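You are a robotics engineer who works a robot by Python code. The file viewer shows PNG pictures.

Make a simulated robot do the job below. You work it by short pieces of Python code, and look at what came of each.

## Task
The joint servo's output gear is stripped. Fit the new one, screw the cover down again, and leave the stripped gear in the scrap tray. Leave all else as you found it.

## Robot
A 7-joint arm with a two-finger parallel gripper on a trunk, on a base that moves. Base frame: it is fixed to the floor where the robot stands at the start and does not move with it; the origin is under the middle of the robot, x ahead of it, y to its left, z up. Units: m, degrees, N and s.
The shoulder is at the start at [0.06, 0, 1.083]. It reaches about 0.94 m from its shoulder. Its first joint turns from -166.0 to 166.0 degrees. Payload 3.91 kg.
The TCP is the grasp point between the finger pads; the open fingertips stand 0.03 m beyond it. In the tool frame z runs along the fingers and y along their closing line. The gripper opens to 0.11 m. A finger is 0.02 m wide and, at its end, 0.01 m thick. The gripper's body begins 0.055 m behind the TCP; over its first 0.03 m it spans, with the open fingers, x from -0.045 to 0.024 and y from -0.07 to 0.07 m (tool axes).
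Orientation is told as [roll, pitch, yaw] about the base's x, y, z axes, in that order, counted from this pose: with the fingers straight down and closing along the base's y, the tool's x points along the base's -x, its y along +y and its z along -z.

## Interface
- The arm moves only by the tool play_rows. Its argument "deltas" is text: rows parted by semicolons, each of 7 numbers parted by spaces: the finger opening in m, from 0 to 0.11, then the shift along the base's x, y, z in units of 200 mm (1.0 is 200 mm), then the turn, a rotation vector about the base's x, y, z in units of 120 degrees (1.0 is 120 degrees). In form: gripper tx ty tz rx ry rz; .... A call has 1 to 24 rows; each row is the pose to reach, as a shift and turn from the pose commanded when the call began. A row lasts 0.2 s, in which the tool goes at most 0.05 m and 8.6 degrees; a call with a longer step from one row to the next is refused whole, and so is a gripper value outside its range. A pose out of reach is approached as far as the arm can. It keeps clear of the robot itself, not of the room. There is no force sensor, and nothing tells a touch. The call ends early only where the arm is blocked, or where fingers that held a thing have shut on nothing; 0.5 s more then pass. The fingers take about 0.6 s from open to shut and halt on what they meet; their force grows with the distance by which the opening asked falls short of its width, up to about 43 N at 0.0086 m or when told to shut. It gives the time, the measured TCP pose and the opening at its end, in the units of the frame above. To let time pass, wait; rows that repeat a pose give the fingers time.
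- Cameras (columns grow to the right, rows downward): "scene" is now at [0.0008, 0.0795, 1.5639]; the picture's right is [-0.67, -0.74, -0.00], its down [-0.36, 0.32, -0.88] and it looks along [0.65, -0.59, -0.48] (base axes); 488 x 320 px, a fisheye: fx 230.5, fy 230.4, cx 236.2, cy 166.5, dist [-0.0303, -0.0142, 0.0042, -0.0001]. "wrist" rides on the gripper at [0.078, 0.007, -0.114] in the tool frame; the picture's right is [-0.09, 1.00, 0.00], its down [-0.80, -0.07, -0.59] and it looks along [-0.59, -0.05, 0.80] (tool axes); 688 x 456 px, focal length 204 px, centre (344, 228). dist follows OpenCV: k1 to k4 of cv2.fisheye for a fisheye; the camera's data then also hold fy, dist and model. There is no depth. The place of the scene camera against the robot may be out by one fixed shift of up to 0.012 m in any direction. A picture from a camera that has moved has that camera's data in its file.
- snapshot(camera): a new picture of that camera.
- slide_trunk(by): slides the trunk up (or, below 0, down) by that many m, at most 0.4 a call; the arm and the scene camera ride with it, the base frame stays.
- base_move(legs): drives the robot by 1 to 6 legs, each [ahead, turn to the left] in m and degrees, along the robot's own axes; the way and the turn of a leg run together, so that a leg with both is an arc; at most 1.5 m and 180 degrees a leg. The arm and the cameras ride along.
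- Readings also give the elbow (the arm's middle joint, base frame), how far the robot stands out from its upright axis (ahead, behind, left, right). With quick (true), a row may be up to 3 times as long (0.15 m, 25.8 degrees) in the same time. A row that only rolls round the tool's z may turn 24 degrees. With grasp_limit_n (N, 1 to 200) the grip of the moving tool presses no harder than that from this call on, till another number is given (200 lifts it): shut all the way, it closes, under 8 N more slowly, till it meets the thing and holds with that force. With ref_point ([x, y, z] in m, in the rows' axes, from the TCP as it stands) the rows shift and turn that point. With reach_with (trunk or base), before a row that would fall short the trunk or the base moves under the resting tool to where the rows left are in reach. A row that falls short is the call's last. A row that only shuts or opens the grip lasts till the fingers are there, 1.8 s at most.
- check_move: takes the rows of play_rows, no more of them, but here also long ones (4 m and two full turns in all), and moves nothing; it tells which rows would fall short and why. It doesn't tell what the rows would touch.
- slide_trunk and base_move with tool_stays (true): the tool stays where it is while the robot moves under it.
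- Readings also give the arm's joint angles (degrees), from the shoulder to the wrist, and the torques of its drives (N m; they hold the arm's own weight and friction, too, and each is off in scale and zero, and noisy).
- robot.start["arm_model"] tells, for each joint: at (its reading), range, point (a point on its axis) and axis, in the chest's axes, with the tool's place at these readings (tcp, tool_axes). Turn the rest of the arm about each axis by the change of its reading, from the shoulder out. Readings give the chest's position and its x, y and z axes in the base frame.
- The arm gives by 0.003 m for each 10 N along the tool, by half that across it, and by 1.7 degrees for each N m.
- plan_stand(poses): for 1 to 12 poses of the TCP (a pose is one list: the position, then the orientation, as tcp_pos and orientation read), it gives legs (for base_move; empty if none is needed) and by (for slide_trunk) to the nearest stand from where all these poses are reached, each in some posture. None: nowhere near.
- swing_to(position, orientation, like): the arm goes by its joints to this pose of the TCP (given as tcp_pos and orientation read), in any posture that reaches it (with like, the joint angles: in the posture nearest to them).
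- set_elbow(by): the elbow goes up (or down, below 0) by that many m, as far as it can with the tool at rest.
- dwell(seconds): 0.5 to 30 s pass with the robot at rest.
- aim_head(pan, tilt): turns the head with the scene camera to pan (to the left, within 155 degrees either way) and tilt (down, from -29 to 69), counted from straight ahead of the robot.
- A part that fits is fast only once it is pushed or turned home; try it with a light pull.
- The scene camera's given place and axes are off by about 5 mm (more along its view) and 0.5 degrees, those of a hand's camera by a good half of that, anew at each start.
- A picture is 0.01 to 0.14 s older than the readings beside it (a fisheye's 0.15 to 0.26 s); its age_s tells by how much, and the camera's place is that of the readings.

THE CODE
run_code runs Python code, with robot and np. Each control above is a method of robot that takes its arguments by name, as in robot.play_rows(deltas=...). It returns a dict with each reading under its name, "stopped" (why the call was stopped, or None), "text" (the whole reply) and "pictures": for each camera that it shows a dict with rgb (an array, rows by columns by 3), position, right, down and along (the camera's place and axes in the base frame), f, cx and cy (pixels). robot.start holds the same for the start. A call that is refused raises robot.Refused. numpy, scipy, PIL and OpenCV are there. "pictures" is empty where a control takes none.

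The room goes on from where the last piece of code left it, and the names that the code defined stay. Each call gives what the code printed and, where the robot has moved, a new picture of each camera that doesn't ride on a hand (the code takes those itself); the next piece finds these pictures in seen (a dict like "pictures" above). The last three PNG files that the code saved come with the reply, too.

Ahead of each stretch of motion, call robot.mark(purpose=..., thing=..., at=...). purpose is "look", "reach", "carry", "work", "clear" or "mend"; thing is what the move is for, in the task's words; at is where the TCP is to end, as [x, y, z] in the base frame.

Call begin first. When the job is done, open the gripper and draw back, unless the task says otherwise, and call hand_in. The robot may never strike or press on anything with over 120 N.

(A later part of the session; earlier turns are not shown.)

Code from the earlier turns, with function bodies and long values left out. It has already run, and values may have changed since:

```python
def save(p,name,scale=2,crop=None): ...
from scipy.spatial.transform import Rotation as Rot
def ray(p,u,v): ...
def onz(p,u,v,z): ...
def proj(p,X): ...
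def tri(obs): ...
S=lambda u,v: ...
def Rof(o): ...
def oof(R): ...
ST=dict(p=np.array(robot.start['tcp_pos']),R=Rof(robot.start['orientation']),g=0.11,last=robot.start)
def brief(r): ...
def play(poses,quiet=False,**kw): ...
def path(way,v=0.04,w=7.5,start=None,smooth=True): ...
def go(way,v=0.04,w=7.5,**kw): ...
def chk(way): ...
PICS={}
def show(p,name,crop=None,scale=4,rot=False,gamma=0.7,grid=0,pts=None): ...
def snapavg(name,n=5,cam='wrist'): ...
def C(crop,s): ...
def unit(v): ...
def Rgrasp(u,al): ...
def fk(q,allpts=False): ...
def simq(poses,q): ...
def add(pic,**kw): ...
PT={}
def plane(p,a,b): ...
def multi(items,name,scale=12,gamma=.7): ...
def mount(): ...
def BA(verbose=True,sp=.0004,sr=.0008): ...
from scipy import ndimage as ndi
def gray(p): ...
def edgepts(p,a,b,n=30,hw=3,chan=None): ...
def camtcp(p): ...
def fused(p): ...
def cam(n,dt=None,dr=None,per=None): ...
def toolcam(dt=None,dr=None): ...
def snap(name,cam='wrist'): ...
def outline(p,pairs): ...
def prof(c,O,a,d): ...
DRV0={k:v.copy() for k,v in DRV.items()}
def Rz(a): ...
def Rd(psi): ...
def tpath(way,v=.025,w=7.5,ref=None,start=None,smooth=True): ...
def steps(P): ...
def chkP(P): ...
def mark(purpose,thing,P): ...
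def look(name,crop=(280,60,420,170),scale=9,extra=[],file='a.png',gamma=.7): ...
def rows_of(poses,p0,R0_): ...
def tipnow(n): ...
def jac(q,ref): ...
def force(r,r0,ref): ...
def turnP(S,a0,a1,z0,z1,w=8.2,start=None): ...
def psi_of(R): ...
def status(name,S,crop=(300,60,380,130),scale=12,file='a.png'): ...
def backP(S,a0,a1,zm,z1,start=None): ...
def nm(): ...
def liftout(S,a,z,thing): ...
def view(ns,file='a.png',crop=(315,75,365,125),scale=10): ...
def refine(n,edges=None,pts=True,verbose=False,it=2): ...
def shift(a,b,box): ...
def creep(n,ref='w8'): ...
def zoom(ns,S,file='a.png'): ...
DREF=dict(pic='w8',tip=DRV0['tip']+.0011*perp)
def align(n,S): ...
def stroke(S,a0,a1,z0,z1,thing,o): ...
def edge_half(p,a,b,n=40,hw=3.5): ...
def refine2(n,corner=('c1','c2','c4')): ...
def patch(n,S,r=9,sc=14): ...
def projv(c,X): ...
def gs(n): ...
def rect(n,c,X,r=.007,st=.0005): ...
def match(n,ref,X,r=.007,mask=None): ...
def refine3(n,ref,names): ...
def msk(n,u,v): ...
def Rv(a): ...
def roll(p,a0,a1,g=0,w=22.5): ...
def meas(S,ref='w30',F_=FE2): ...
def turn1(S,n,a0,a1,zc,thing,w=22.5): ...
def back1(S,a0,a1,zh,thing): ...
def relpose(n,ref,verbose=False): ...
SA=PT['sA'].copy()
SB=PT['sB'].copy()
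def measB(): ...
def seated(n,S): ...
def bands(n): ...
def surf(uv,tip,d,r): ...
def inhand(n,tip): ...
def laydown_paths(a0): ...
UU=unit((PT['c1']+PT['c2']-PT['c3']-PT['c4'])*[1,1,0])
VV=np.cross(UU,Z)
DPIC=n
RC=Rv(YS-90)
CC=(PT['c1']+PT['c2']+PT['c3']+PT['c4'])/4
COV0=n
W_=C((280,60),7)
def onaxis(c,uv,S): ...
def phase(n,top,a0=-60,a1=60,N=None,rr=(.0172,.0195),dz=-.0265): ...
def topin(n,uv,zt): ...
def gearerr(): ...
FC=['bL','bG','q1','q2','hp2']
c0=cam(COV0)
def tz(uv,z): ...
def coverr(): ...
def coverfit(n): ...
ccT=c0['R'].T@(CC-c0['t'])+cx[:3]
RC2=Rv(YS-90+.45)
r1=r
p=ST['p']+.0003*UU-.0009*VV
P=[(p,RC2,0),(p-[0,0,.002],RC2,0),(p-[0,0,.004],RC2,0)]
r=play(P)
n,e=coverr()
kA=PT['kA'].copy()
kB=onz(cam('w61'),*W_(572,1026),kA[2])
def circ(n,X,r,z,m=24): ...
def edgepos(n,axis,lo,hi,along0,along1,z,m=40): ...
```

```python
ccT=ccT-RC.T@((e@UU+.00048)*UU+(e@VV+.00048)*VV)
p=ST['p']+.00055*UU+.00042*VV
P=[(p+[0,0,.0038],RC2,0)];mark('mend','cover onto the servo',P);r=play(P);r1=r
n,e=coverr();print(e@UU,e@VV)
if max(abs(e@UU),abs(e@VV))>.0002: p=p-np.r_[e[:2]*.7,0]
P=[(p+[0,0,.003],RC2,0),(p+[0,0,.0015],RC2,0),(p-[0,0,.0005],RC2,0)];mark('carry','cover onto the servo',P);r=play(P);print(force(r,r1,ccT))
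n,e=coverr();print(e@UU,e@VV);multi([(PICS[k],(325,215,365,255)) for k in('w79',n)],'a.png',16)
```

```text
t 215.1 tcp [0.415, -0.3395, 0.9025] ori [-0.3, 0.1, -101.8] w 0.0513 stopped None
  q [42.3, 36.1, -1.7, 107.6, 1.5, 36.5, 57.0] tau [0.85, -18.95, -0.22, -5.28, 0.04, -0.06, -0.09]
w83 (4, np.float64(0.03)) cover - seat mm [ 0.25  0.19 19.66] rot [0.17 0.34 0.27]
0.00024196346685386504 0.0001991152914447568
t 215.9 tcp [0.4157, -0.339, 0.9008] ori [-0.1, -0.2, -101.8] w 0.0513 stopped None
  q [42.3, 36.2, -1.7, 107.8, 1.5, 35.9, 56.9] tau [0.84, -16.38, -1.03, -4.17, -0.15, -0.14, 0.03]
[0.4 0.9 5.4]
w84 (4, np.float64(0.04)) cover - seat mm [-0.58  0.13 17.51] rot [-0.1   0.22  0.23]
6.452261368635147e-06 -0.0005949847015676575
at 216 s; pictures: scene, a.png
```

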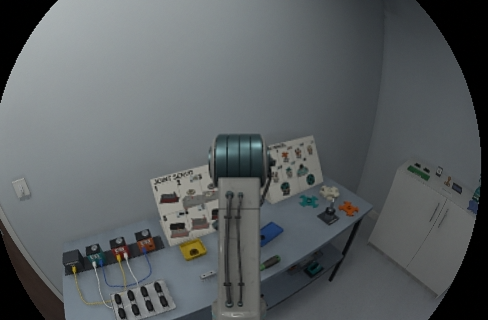

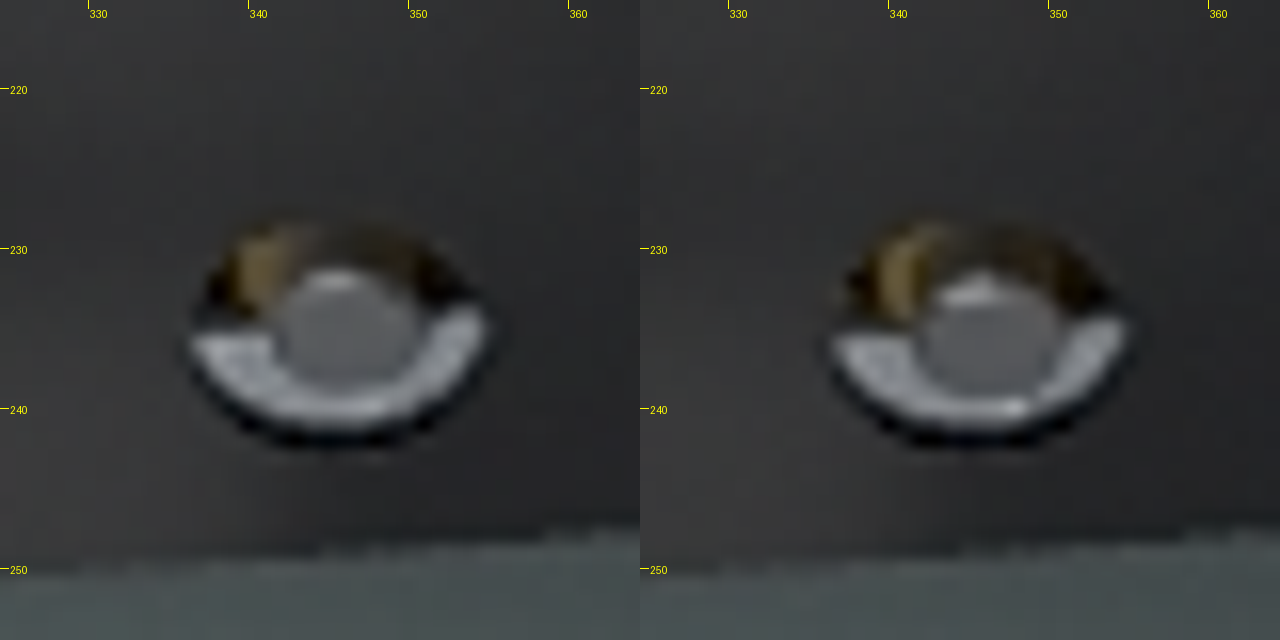

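```python
p=ST['p']+.001*VV+[0,0,.001]
P=[(p,RC2,0)];mark('carry','cover onto the servo',P);r=play(P);print(force(r,r1,ccT))
n,e=coverr();print(e@UU,e@VV,'cmd z',ST['p'][2],cam(n)['t'][2]);multi([(PICS[k],(325,215,365,255)) for k in('w79',n)],'a.png',16)
```

```text
t 216.6 tcp [0.4149, -0.3382, 0.9001] ori [-0.3, 0.0, -101.8] w 0.0513 stopped None
  q [42.2, 36.4, -1.7, 107.7, 1.6, 36.2, 57.0] tau [1.13, -17.78, -0.13, -5.51, 0.11, -0.2, -0.15]
[-0.7  0.6  1.9]
w85 (4, np.float64(0.05)) cover - seat mm [ 0.06  0.64 17.11] rot [0.13 0.37 0.26]
0.0006412458955063369 -7.362427791647859e-05 cmd z 0.8998078684571482 0.9006230972341585
at 217 s; pictures: scene, a.png
```

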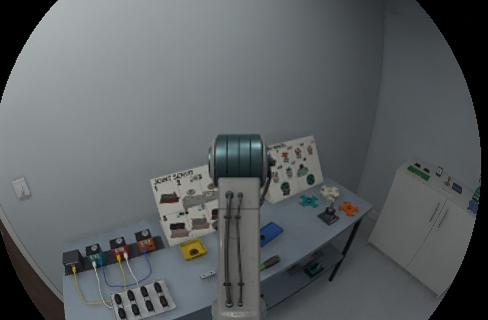

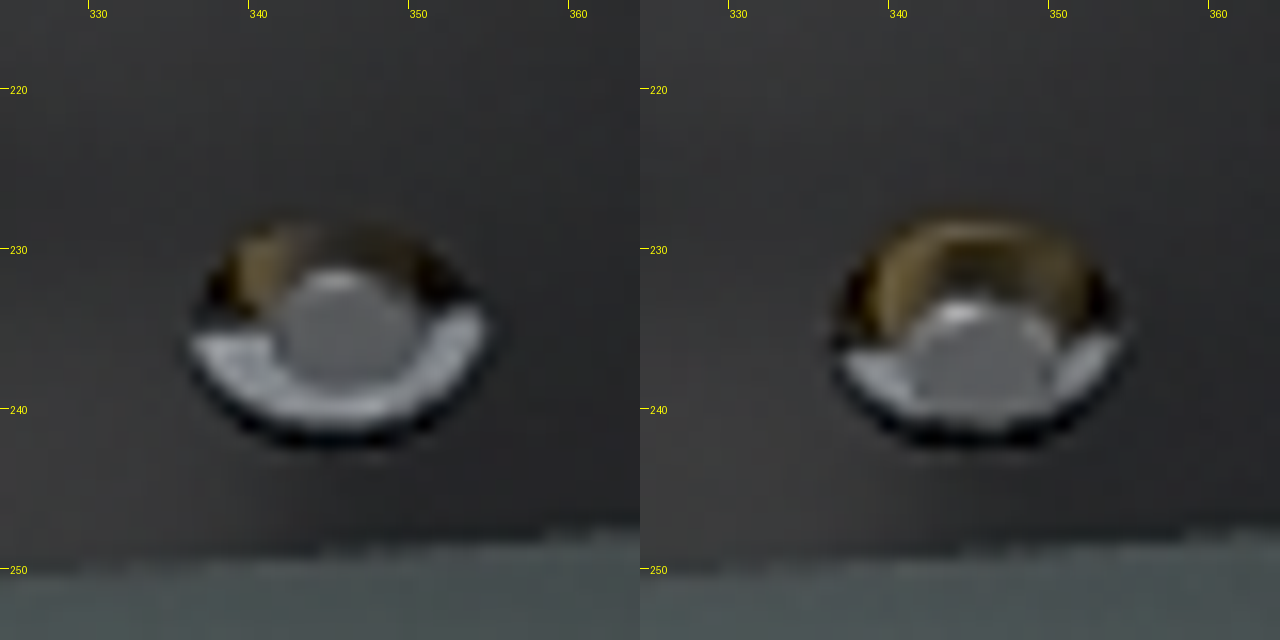

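```python
for k,dz in enumerate((.003,.004,.004)):
    p=ST['p']-np.r_[e[:2]*.6,dz];P=path([(p,RC2,0)],v=.002,smooth=False);mark('carry','cover onto the servo',P);r=play(P);F_=force(r,r1,ccT);print(F_)
    n,e=coverr();print(e@UU,e@VV,'above cmd',cam(n)['t'][2]-ST['p'][2])
    if F_[2]>3.5: break
multi([(PICS[k],(280,60,390,255)) for k in('w57',n)],'a.png',6)
```

```text
t 217.3 tcp [0.4168, -0.3399, 0.8967] ori [-0.3, 0.0, -101.8] w 0.0513 stopped None
  q [42.3, 36.8, -1.7, 107.5, 1.6, 35.9, 56.8] tau [0.75, -18.07, -0.8, -5.0, -0.11, -0.18, -0.04]
[0.1 0.8 2.1]
w86 (4, np.float64(0.07)) cover - seat mm [ 0.19 -0.57 13.8 ] rot [0.11 0.35 0.27]
-0.0005169655346754944 0.0003066775020083364 above cmd 0.0005053015709840514
t 218.3 tcp [0.415, -0.3402, 0.892] ori [-0.3, 0.0, -101.8] w 0.0513 stopped None
  q [42.3, 37.3, -1.7, 107.5, 1.7, 35.4, 56.8] tau [0.81, -18.4, -0.44, -5.45, 0.03, -0.15, -0.07]
[-0.3  0.5  0.9]
w87 (4, np.float64(0.05)) cover - seat mm [ 0.21 -0.59  9.5 ] rot [0.13 0.33 0.27]
-0.0005298225215623574 0.0003314245814910656 above cmd 0.0002059983736198978
t 219.4 tcp [0.4156, -0.3382, 0.8889] ori [-0.3, 0.0, -101.8] w 0.0513 stopped None
  q [42.1, 37.7, -1.8, 107.7, 1.7, 34.8, 56.9] tau [1.08, -17.83, 0.08, -5.29, 0.07, -0.18, -0.16]
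[-0.6  0.4  2.1]
w88 (4, np.float64(0.07)) cover - seat mm [0.18 0.71 5.26] rot [0.06 0.36 0.21]
0.0007316622715719129 3.0333857127118005e-05 above cmd -3.228164174096104e-05
at 219 s; pictures: scene, a.png
```

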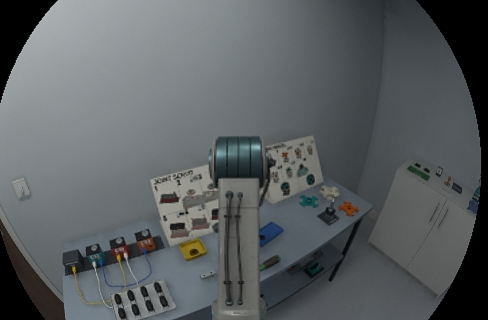

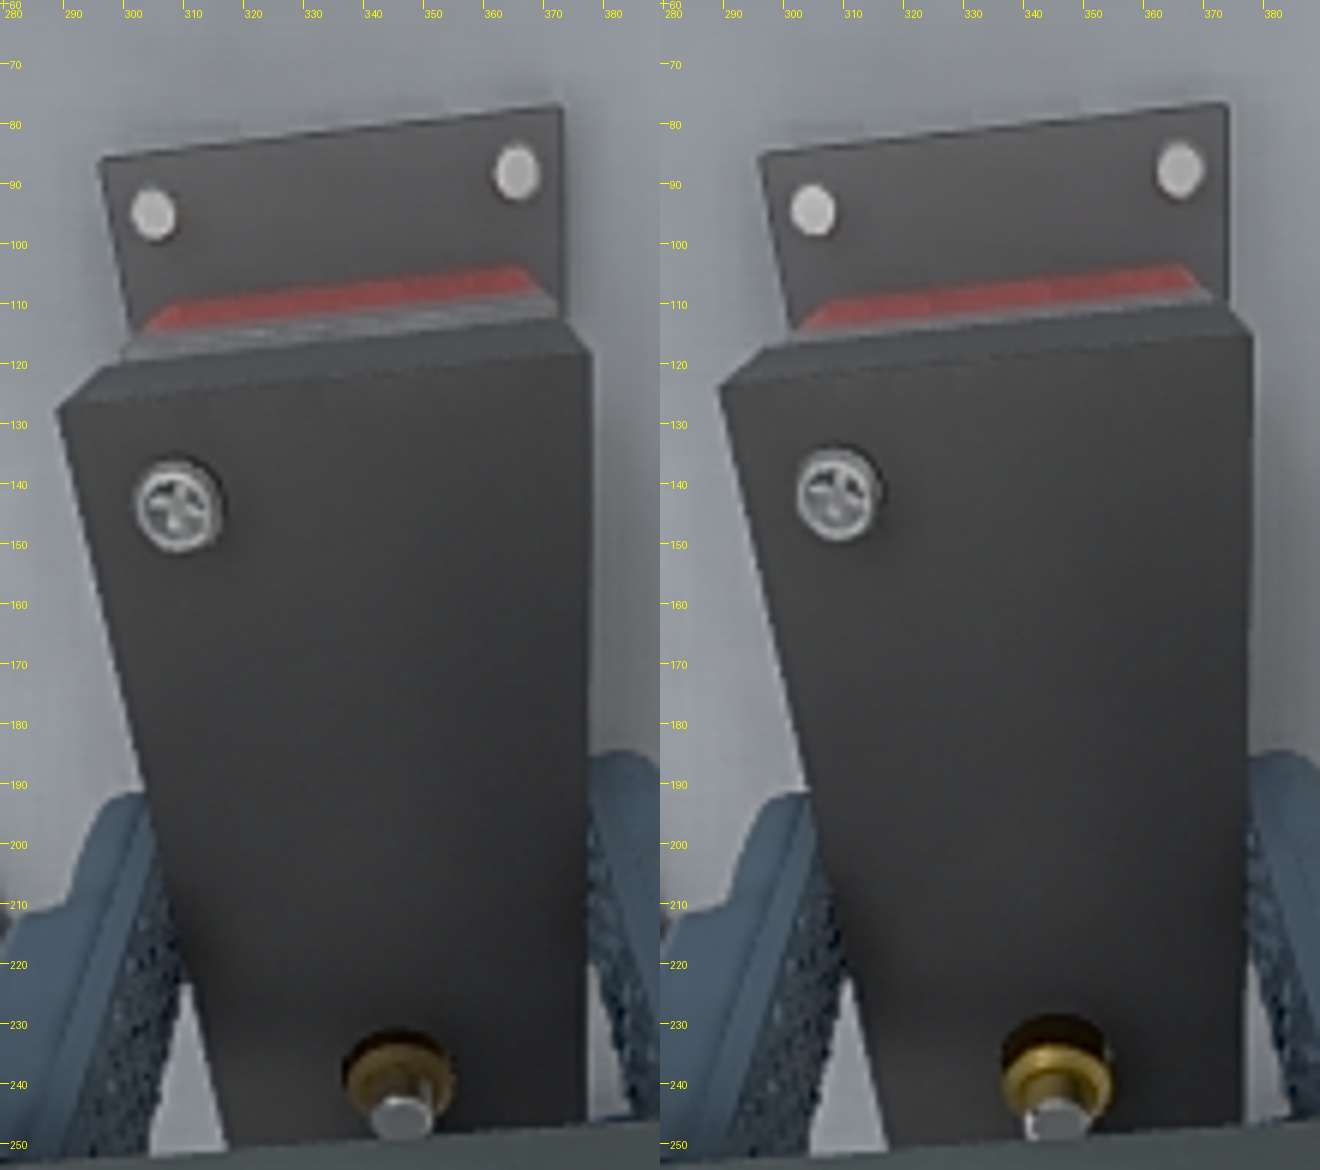

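```python
p=ST['p']-.00025*UU-[0,0,.008];P=path([(p+[0,0,.006],RC2,0),(p,RC2,0)],v=.002,smooth=False);mark('work','cover (press home)',P);r=play(P);print(force(r,r1,ccT))
n,e=coverr();print(e@UU,e@VV,'above cmd',cam(n)['t'][2]-ST['p'][2])
multi([(PICS[k],(280,60,390,255)) for k in(COV0,n)],'a.png',6)
```

```text
t 220.6 tcp [0.4153, -0.3377, 0.8832] ori [0.0, 0.2, -101.6] w 0.0513 stopped None
  q [42.7, 38.3, -1.4, 107.8, 2.1, 34.1, 56.3] tau [1.32, -16.24, -0.01, -4.35, 0.1, -0.01, -0.22]
[0.1 0.  4.8]
w89 (4, np.float64(0.09)) cover - seat mm [-0.45  0.59  0.04] rot [0.37 0.04 0.33]
0.0004800157615832751 -0.0005662513495520105 above cmd 0.0027384601481683646
at 221 s; pictures: scene, a.png
```

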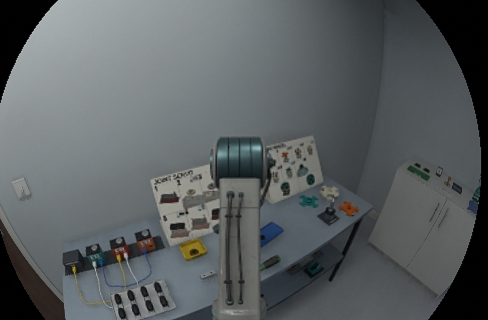

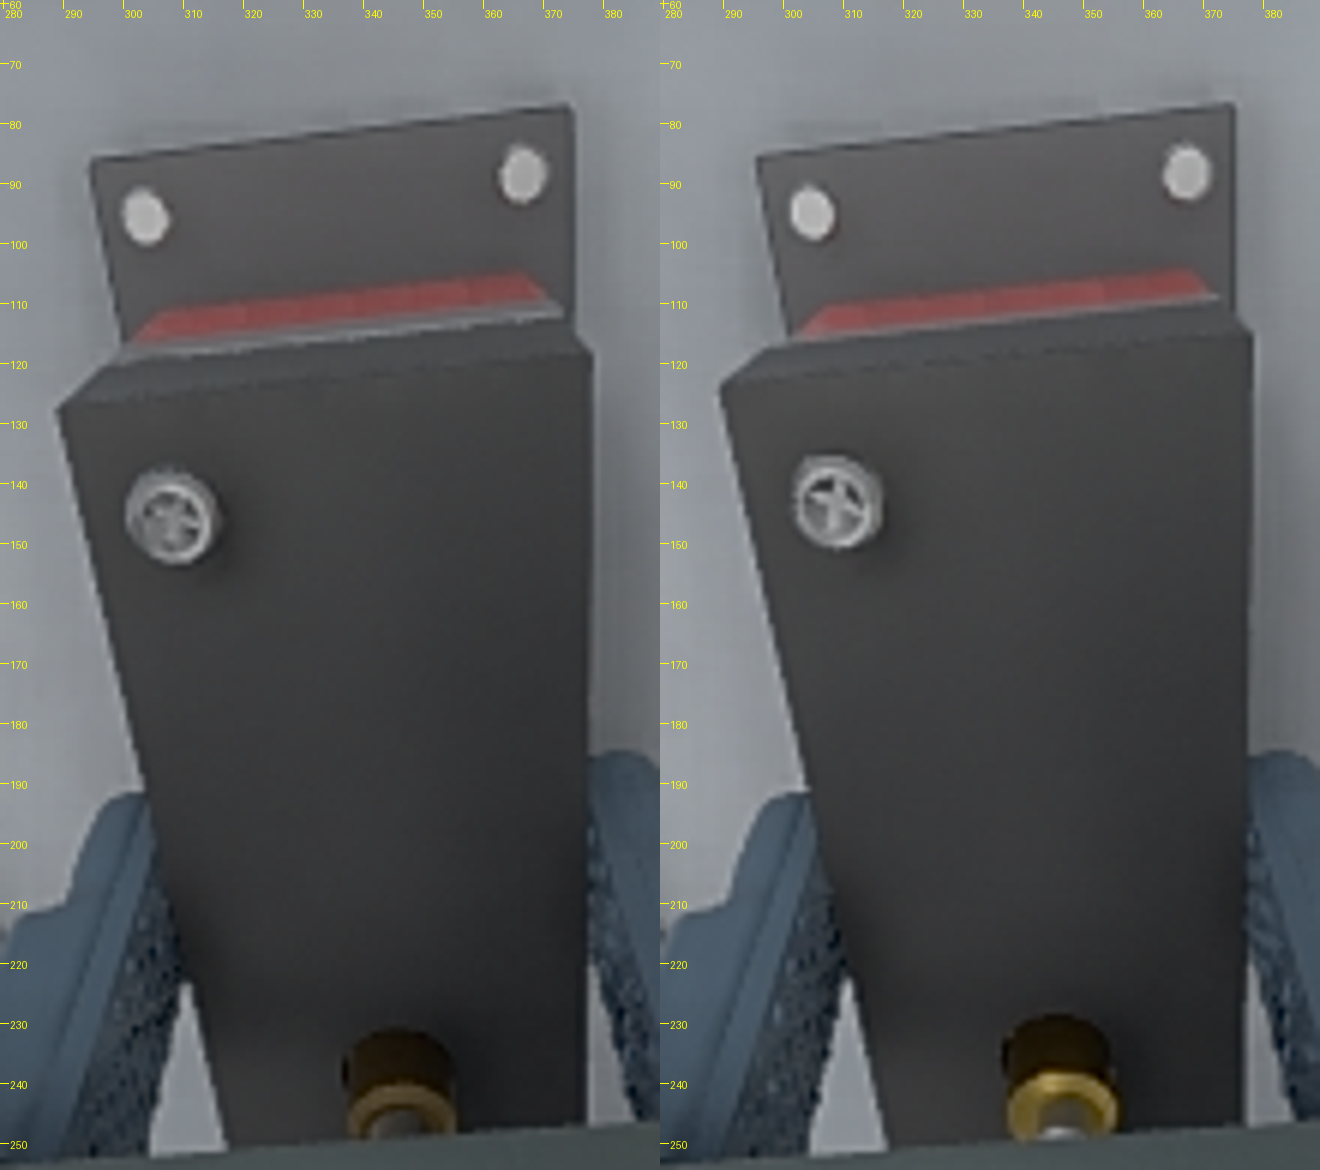

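```python
p=ST['p']-.0003*UU+.0001*VV+[0,0,.002];P=[(p,RC2,0)];mark('work','cover (square it up)',P);r=play(P)
n,e=coverr();print(e@UU,e@VV)
P=[(p,RC2,.07)]+path([(np.r_[CC[:2],.912]+[0,-.001,0],RC,.07)],v=.03,smooth=False);mark('clear','cover',P);r=play(P)
n=nm();snapavg(n);print(n,refine3(n,'w54',FC[:4]))
for k in('w54',n):
    h=0;print('   cover bottom end',edgepos(k,'U',.0582,.061,-.02,.02,.8447+h),'far end',edgepos(k,'U',-.062,-.057,-.02,-.003,.8695))
    print('   left near',edgepos(k,'V',-.028,-.023,.04,.056,.8695+h),'far',edgepos(k,'V',-.028,-.023,-.04,-.02,.8695+h),'right near',edgepos(k,'V',.023,.028,.04,.056,.8695+h),'far',edgepos(k,'V',.023,.028,-.04,-.02,.8695+h))
multi([(PICS[k],(285,70,385,255)) for k in('w54',n)],'a.png',7)
```

```text
t 221.1 tcp [0.4153, -0.3377, 0.8833] ori [0.0, 0.2, -101.7] w 0.0513 stopped None
  q [42.6, 38.3, -1.4, 107.9, 2.1, 34.1, 56.3] tau [0.48, -18.74, -0.48, -4.8, -0.07, -0.15, -0.14]
w90 (4, np.float64(0.06)) cover - seat mm [-0.46  0.53  0.04] rot [0.35 0.06 0.29]
0.0004200605934147832 -0.0005647449290411318
t 222.7 tcp [0.4152, -0.3384, 0.9107] ori [0.0, 0.2, -101.6] w 0.0702 stopped None
  q [42.3, 35.0, -1.8, 107.8, 2.1, 37.4, 56.3] tau [0.78, -17.82, -0.39, -5.56, 0.01, -0.03, -0.08]
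w91 (4, np.float64(0.05))
   cover bottom end [(np.float64(59.4), np.float64(16.7)), (np.float64(60.5), np.float64(-6.2))] far end [(np.float64(-59.5), np.float64(-25.6))]
   left near [(np.float64(-25.7), np.float64(-42.5))] far [(np.float64(-25.75), np.float64(-36.6))] right near [(np.float64(25.95), np.float64(18.8))] far [(np.float64(25.9), np.float64(25.3))]
   cover bottom end [(np.float64(59.8), np.float64(16.9))] far end [(np.float64(-59.2), np.float64(-24.7))]
   left near [(np.float64(-26.4), np.float64(-44.6))] far [(np.float64(-26.15), np.float64(-36.6))] right near [(np.float64(25.3), np.float64(17.7))] far [(np.float64(25.4), np.float64(36.1))]
at 223 s; pictures: scene, a.png
```

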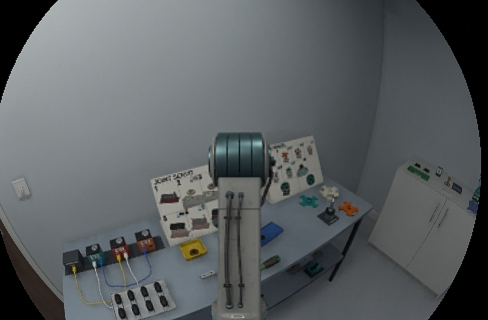

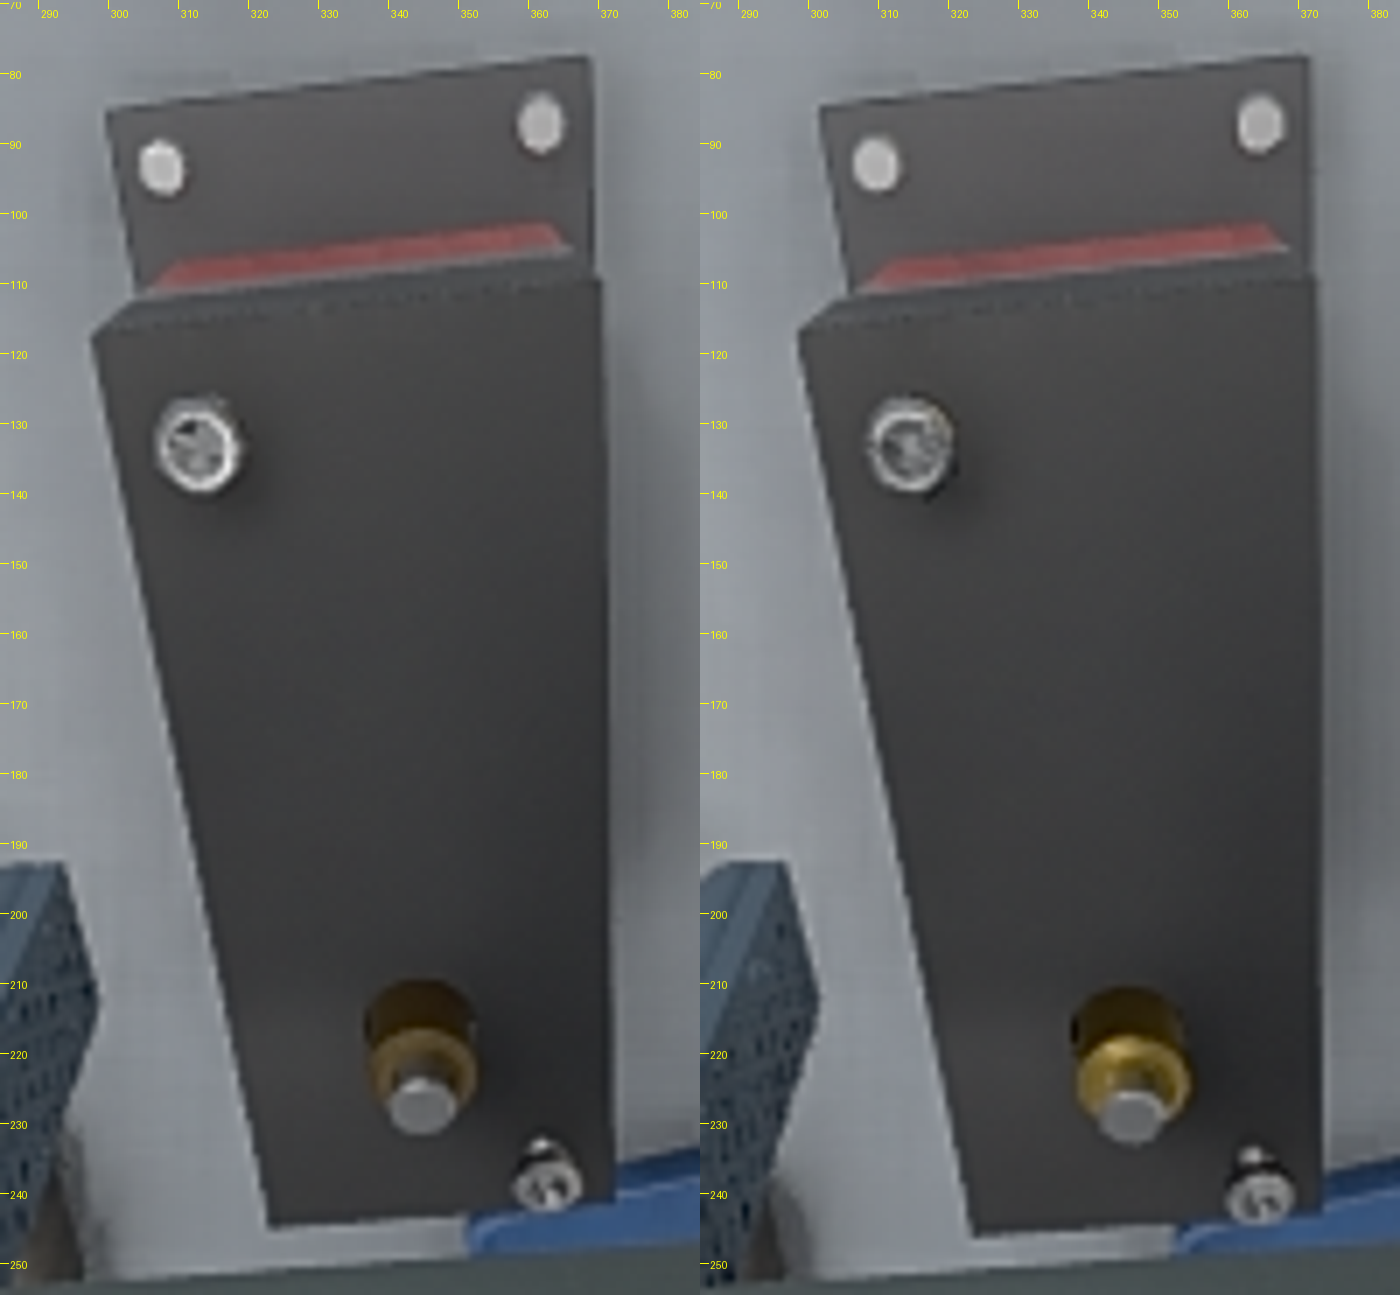

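```python
refine3(n,'w54',FC[:4]+['shaft'])
for S in(SA,SB): X,er=match(n,'w54',S+[0,0,.0045],.005);print((X-S)@UU,(X-S)@VV,er)
A2=C((290,60),5);refine3(DPIC,'w4',['h1','h2','bF','c4','c3','shaft']);c=cam(DPIC)
t2=onz(c,*A2(254,374),.8065);h2_=onz(c,*A2(262,935),.816);print(t2,h2_,unit((t2-h2_)*[1,1,0]))
u2=unit((t2-h2_)*[1,1,0]);G2=t2-.1792*u2;print(G2,PT['tip'])
Rg2=Rgrasp(u2,25);GP2=np.r_[G2[:2]+[0,-.001],.8265]
P=path([([.385,-.36,.94],Rgrasp(u2,78),.06),([.33,-.41,.93],Rgrasp(u2,45),.06),(GP2+[0,0,.06],Rg2,.06),(GP2+[0,0,.0185],Rg2,.06)],v=.03)
mark('reach','screwdriver',P);r=play(P,grasp_limit_n=200)
n=nm();look(n,(290,10,560,260),5);print(n)
```

```text
0.0002509273688889948 -0.0004943099191190718 0.6844697009949962
-0.0008517971860053806 0.0002210001055852032 0.6956192548725495
[ 0.3417 -0.2495  0.8065] [ 0.3037 -0.4182  0.816 ] [ 0.2201  0.9755 -0.    ]
[ 0.3023 -0.4243  0.8065] [ 0.3427 -0.2478  0.8063]
t 225.6 tcp [0.3032, -0.4252, 0.8448] ori [0.3, 64.9, -102.2] w 0.0604 stopped None
  q [77.2, 72.7, 10.7, 65.0, 21.0, 100.1, 26.3] tau [0.72, -24.08, 1.39, -4.68, 0.46, 0.7, -0.07]
w92
at 226 s; pictures: scene, a.png
```

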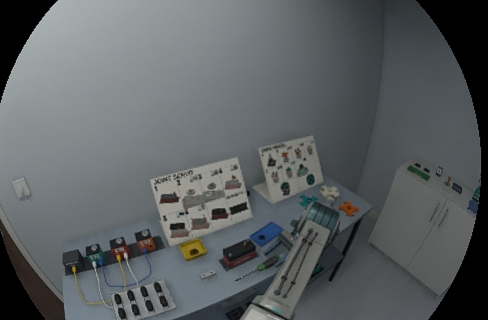

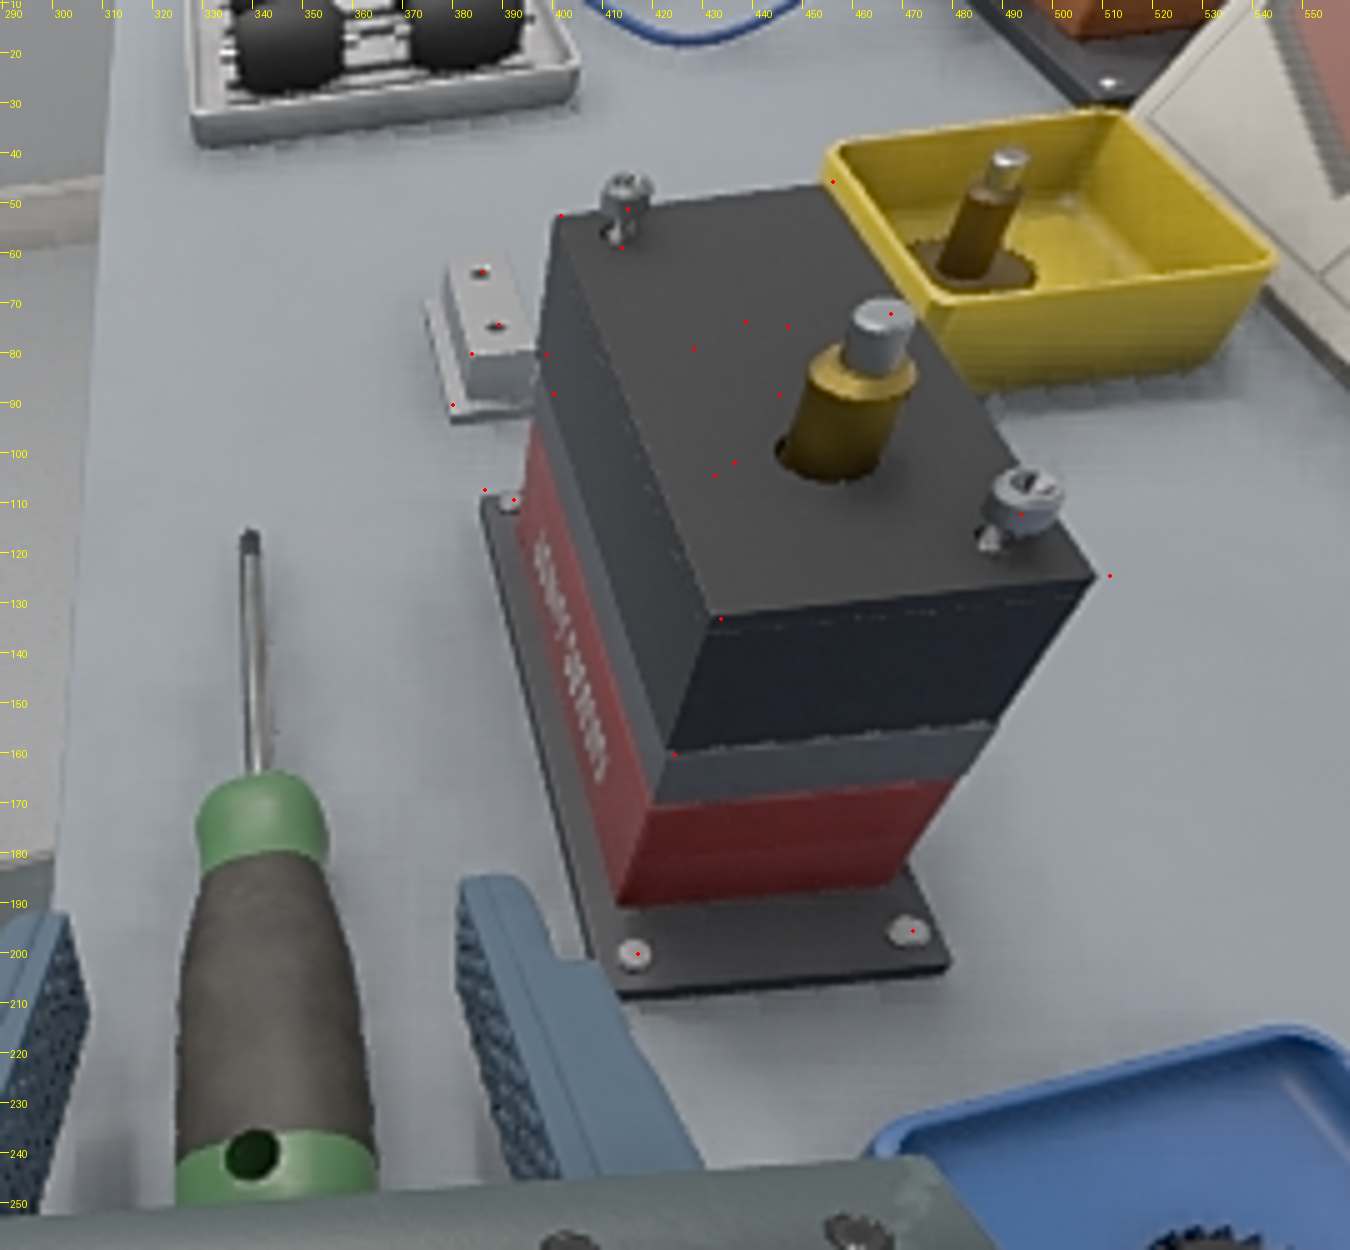

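```python
GP2[2]=.8257
P=path([(GP2,Rg2,.055)],v=.012)+[(GP2,Rg2,0.0)];mark('reach','screwdriver',P);r=play(P,grasp_limit_n=200)
n=nm();snapavg(n);D1=n;FS=['h1','h2','bF','bR','shaft']
print(refine3(n,'w6',FS),refine3('w52','w6',FS));print(shift('w6',n,(322,143,360,172)),shift('w6',n,(325,218,362,240)))
multi([(PICS[k],(400,10,540,120),[proj(cam(k),S+[0,0,h]) for S in(SA,SB) for h in(0,.005)]) for k in('w52',n)],'a.png',5.5)
multi([(PICS[k],(325,90,355,125)) for k in('w6',n)],'b.png',18)
```

```text
t 227.3 tcp [0.3017, -0.4244, 0.8263] ori [0.3, 65.0, -102.3] w 0.0325 stopped None
  q [77.0, 75.1, 10.4, 63.4, 20.8, 99.6, 25.7] tau [0.98, -23.55, 1.42, -4.89, 0.44, 0.64, -0.1]
(4, np.float64(0.07)) (5, np.float64(0.12))
[ 0.2  -0.11] [ 0.16 -0.03]
at 227 s; pictures: scene, a.png, b.png
```

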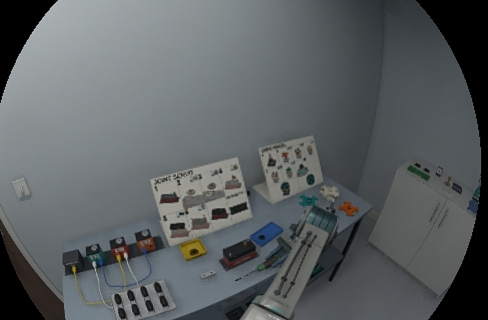

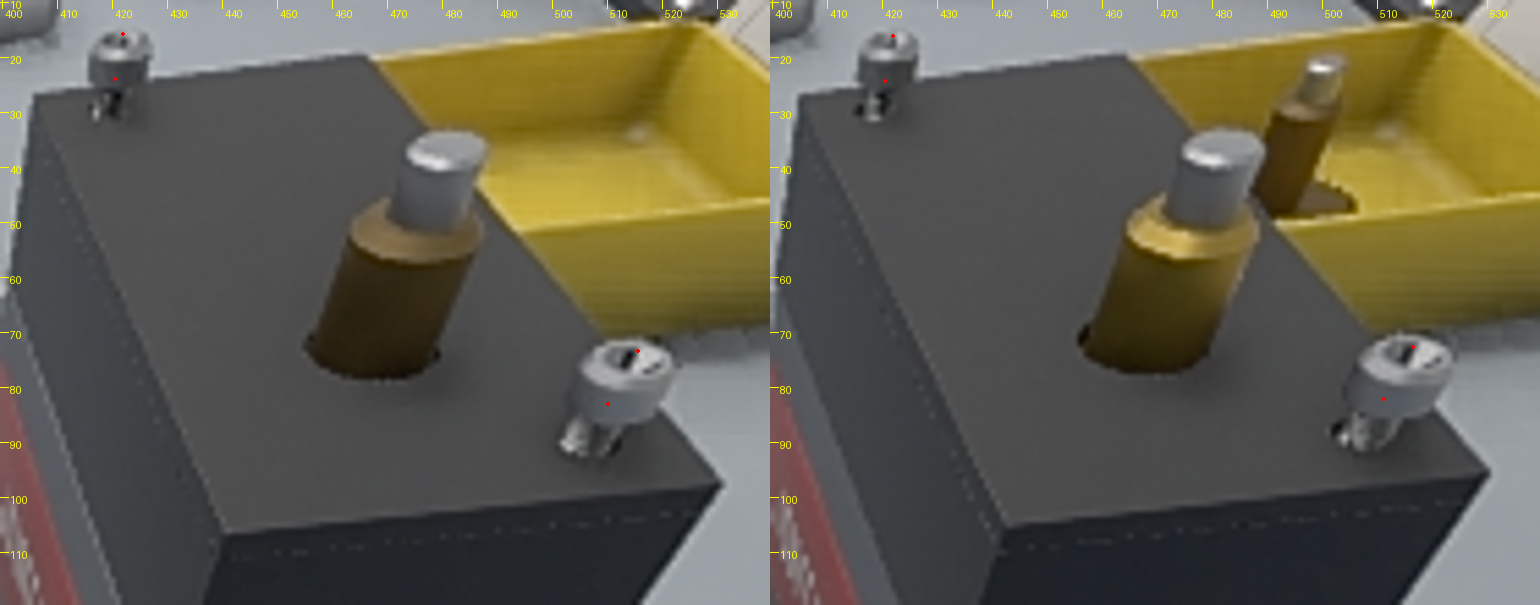

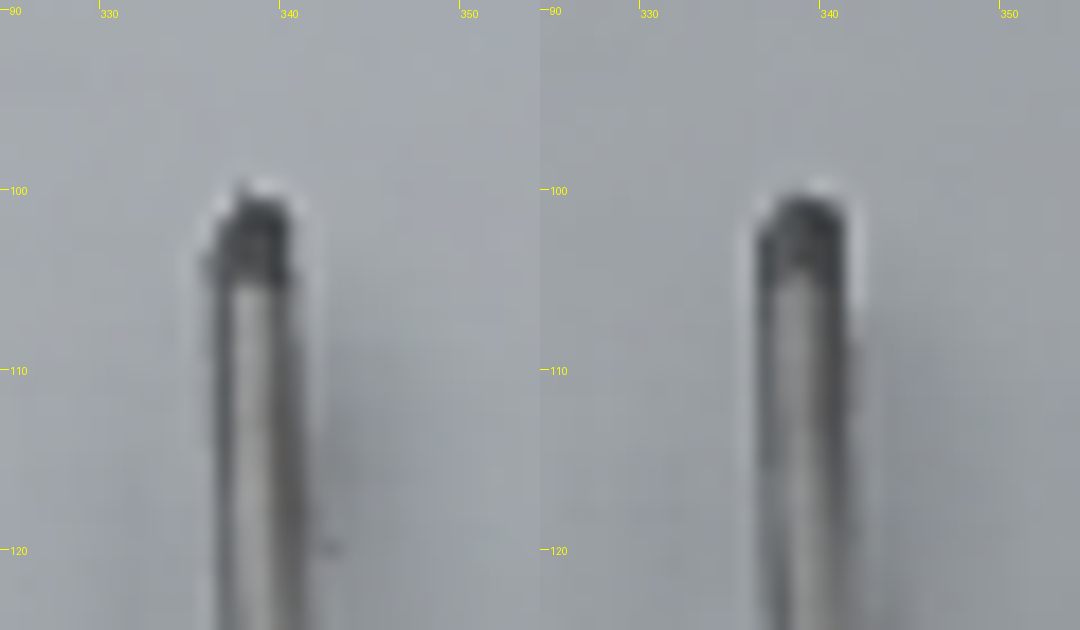

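```python
DRV=dict(tip=DREF['tip'].copy(),d=DRV0['d'].copy());OFF=np.array([-.0003,-.0008,0]);SA=PT['sA'].copy();SB=PT['sB'].copy()
t0=ST['p']+ST['R']@DRV['tip']
P=tpath([(t0+[0,0,.03],Rg2,0),([.36,-.255,.90],Rgrasp(u2,50),0),(SA+OFF+[-.004,.003,.026],Rd(-120),0),(SA+OFF+[0,0,.011],Rd(-125),0)],v=.03)
mark('carry','screwdriver to the left cover screw',P);r0=play(P)
FA=['bL','bG','shaft','ng'];print(refine3('w10','w7',FA),cam('w10')['R'].T@(SA-cam('w10')['t']))
FA=['bL','bG','q1','q2'];print(refine3('w10','w7',FA),cam('w10')['R'].T@(SA-cam('w10')['t']),DRV['tip'])
n=meas(SA,'w7',FA);creep(n)
multi([(PICS[k],(322,85,355,118)) for k in('w10',n)],'a.png',20)
```

```text
t 230.7 tcp [0.4148, -0.2786, 1.0633] ori [-0.3, -21.4, -124.9] w 0.0325 stopped None
  q [28.4, 17.7, -0.3, 109.1, -25.1, 58.5, 110.5] tau [1.09, -14.96, -0.4, -6.94, -0.27, -0.06, -0.16]
(3, np.float64(0.05)) [ 0.0569 -0.      0.1702]
(4, np.float64(0.06)) [0.0569 0.0001 0.1699] [0.0578 0.0003 0.1706]
w94 (4, np.float64(0.05)) tip-S raw [-1.6  0.8 10.5] refined [-0.9  1.  10.3] cmd [-0.3 -0.8 11. ]
w94 neck [-0.06 -0.1 ] butt [0.23 0.08]
at 231 s; pictures: scene, a.png
```

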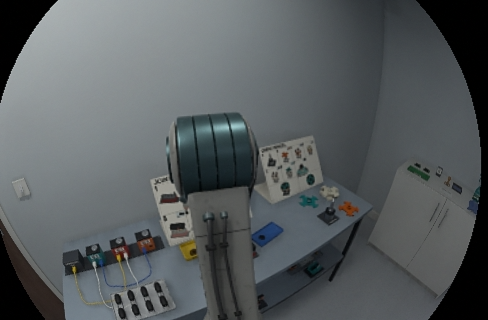

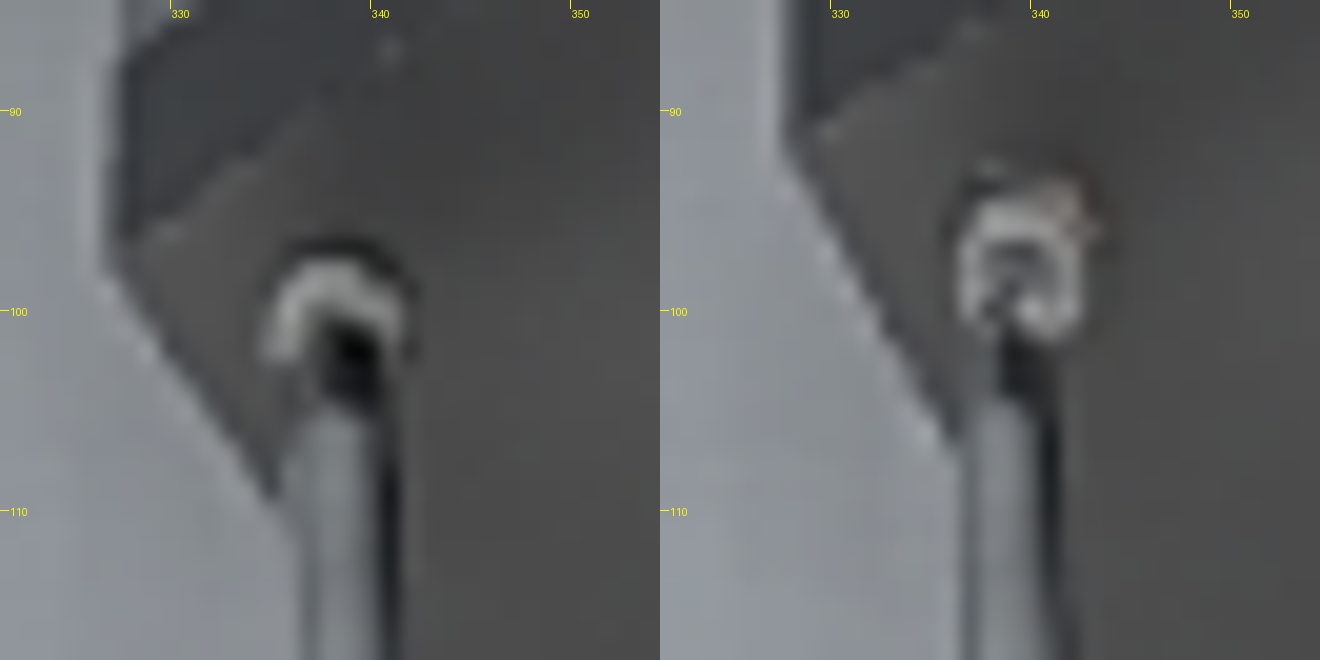

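```python
e=tipnow(n)-SA;S_=SA+OFF-np.r_[e[:2]*.65,0]
P0=[(S_+[0,0,z]-Rd(-125)@DRV['tip'],Rd(-125),0) for z in(.008,.004,.0012)]
TA='left cover screw';mark('work',TA,P0);r=play(P0);print(force(r,r0,DRV['tip']));n1=meas(SA,'w7',FA);ns=[n1]
if seated(n1,SA):
    P=turnP(SA+OFF,-125,-210,.0012,.0008);mark('work',TA,P);r=play(P);ns+=[meas(SA,'w8',['bG','h1','h2','shaft','hc1','q2'])];creep(ns[-1])
view(ns,crop=(322,85,355,118),scale=20)
```

```text
t 231.7 tcp [0.4167, -0.2791, 1.0566] ori [-0.3, -21.4, -124.9] w 0.0325 stopped None
  q [30.1, 18.4, 1.8, 109.1, -25.9, 58.1, 111.5] tau [1.04, -11.58, 0.08, -4.95, 0.15, -0.29, -0.09]
[-0.1  0.   7.1]
w95 (4, np.float64(0.07)) tip-S raw [-0.1  1.1  4.2] refined [0.4 0.6 4.3] cmd [ 0.3 -1.4  1.2]
t 234.4 tcp [0.4185, -0.2916, 1.0566] ori [-0.4, -21.3, 150.3] w 0.0325 stopped None
  q [30.2, 29.2, -10.7, 92.5, 1.7, 79.7, 168.6] tau [0.48, -15.69, -0.92, -5.02, 0.04, 0.07, -0.05]
w96 (5, np.float64(0.16)) tip-S raw [0.5 0.1 2.5] refined [0.5 0.2 2.6] cmd [-0.3 -0.8  0.8]
w96 neck [ 0.07 -0.17] butt [0.18 0.02]
at 234 s; pictures: scene, a.png
```

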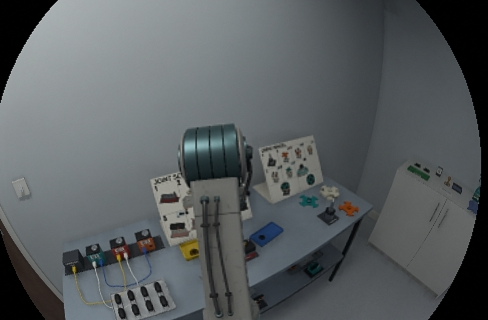

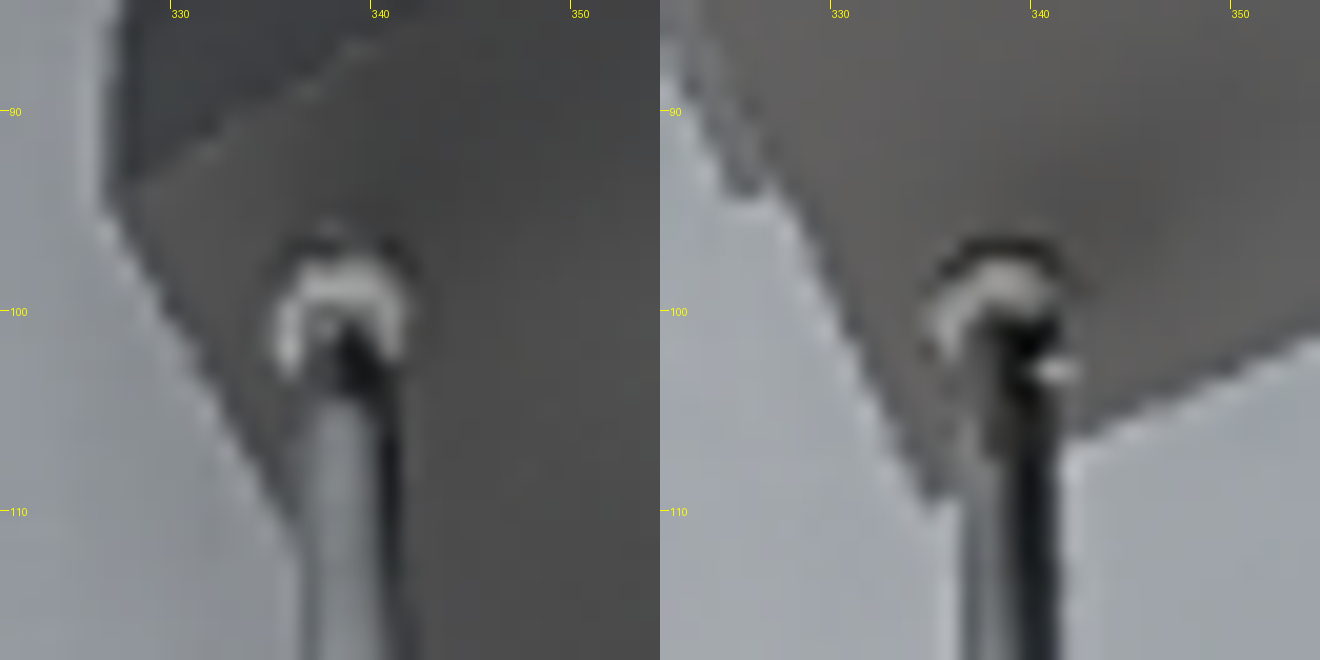

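```python
cT=DRV['tip']-DRV['d']*(DRV['tip'][2]-.011)/DRV['d'][2];cW=ST['p']+ST['R']@cT
pf=np.r_[(SA+OFF)[:2]+[.0004,0],cW[2]+cT[2]-.001]
PP=tpath([(pf+Rv(-210)@cT,Rv(-210),0)],w=3,ref=cT);print(cT,steps(PP));chkP(PP)
mark('work','screwdriver (bring the hand in line with it)',PP);r=play(PP,grasp_limit_n=5)
FE3=['bG','h1','h2','hc1','bF','q2']
n=nm();look(n,(250,60,460,260),6);print(refine3(n,'w30',FE3));c=cam(n);tt=c['R'].T@(SA+[0,0,.0035]-c['t']);inhand(n,tt)
print(refine3('w37','w30',FE3));c=cam('w37');print(c['R'].T@(SA+[0,0,.0036]-c['t']))
```

```text
[-0.0051 -0.0003  0.011 ] (9, np.float64(0.001129482575568331), 2.740700087554189)
every row is in reach
t 236.7 tcp [0.4104, -0.2852, 1.0558] ori [0.1, 0.3, 150.2] w 0.0316 stopped None
  q [29.7, 17.0, -11.2, 109.2, 3.9, 53.9, 167.2] tau [0.88, -14.22, -0.86, -6.69, -0.09, -0.28, -0.07]
(6, np.float64(0.08))
w97 [178.87 213.18] angles [1.39 1.38] tip [-0.0002 -0.      0.1791] axis offset at TCP -0.0045
(6, np.float64(0.1))
[0.0003 0.0002 0.1803]
at 237 s; pictures: scene, a.png
```

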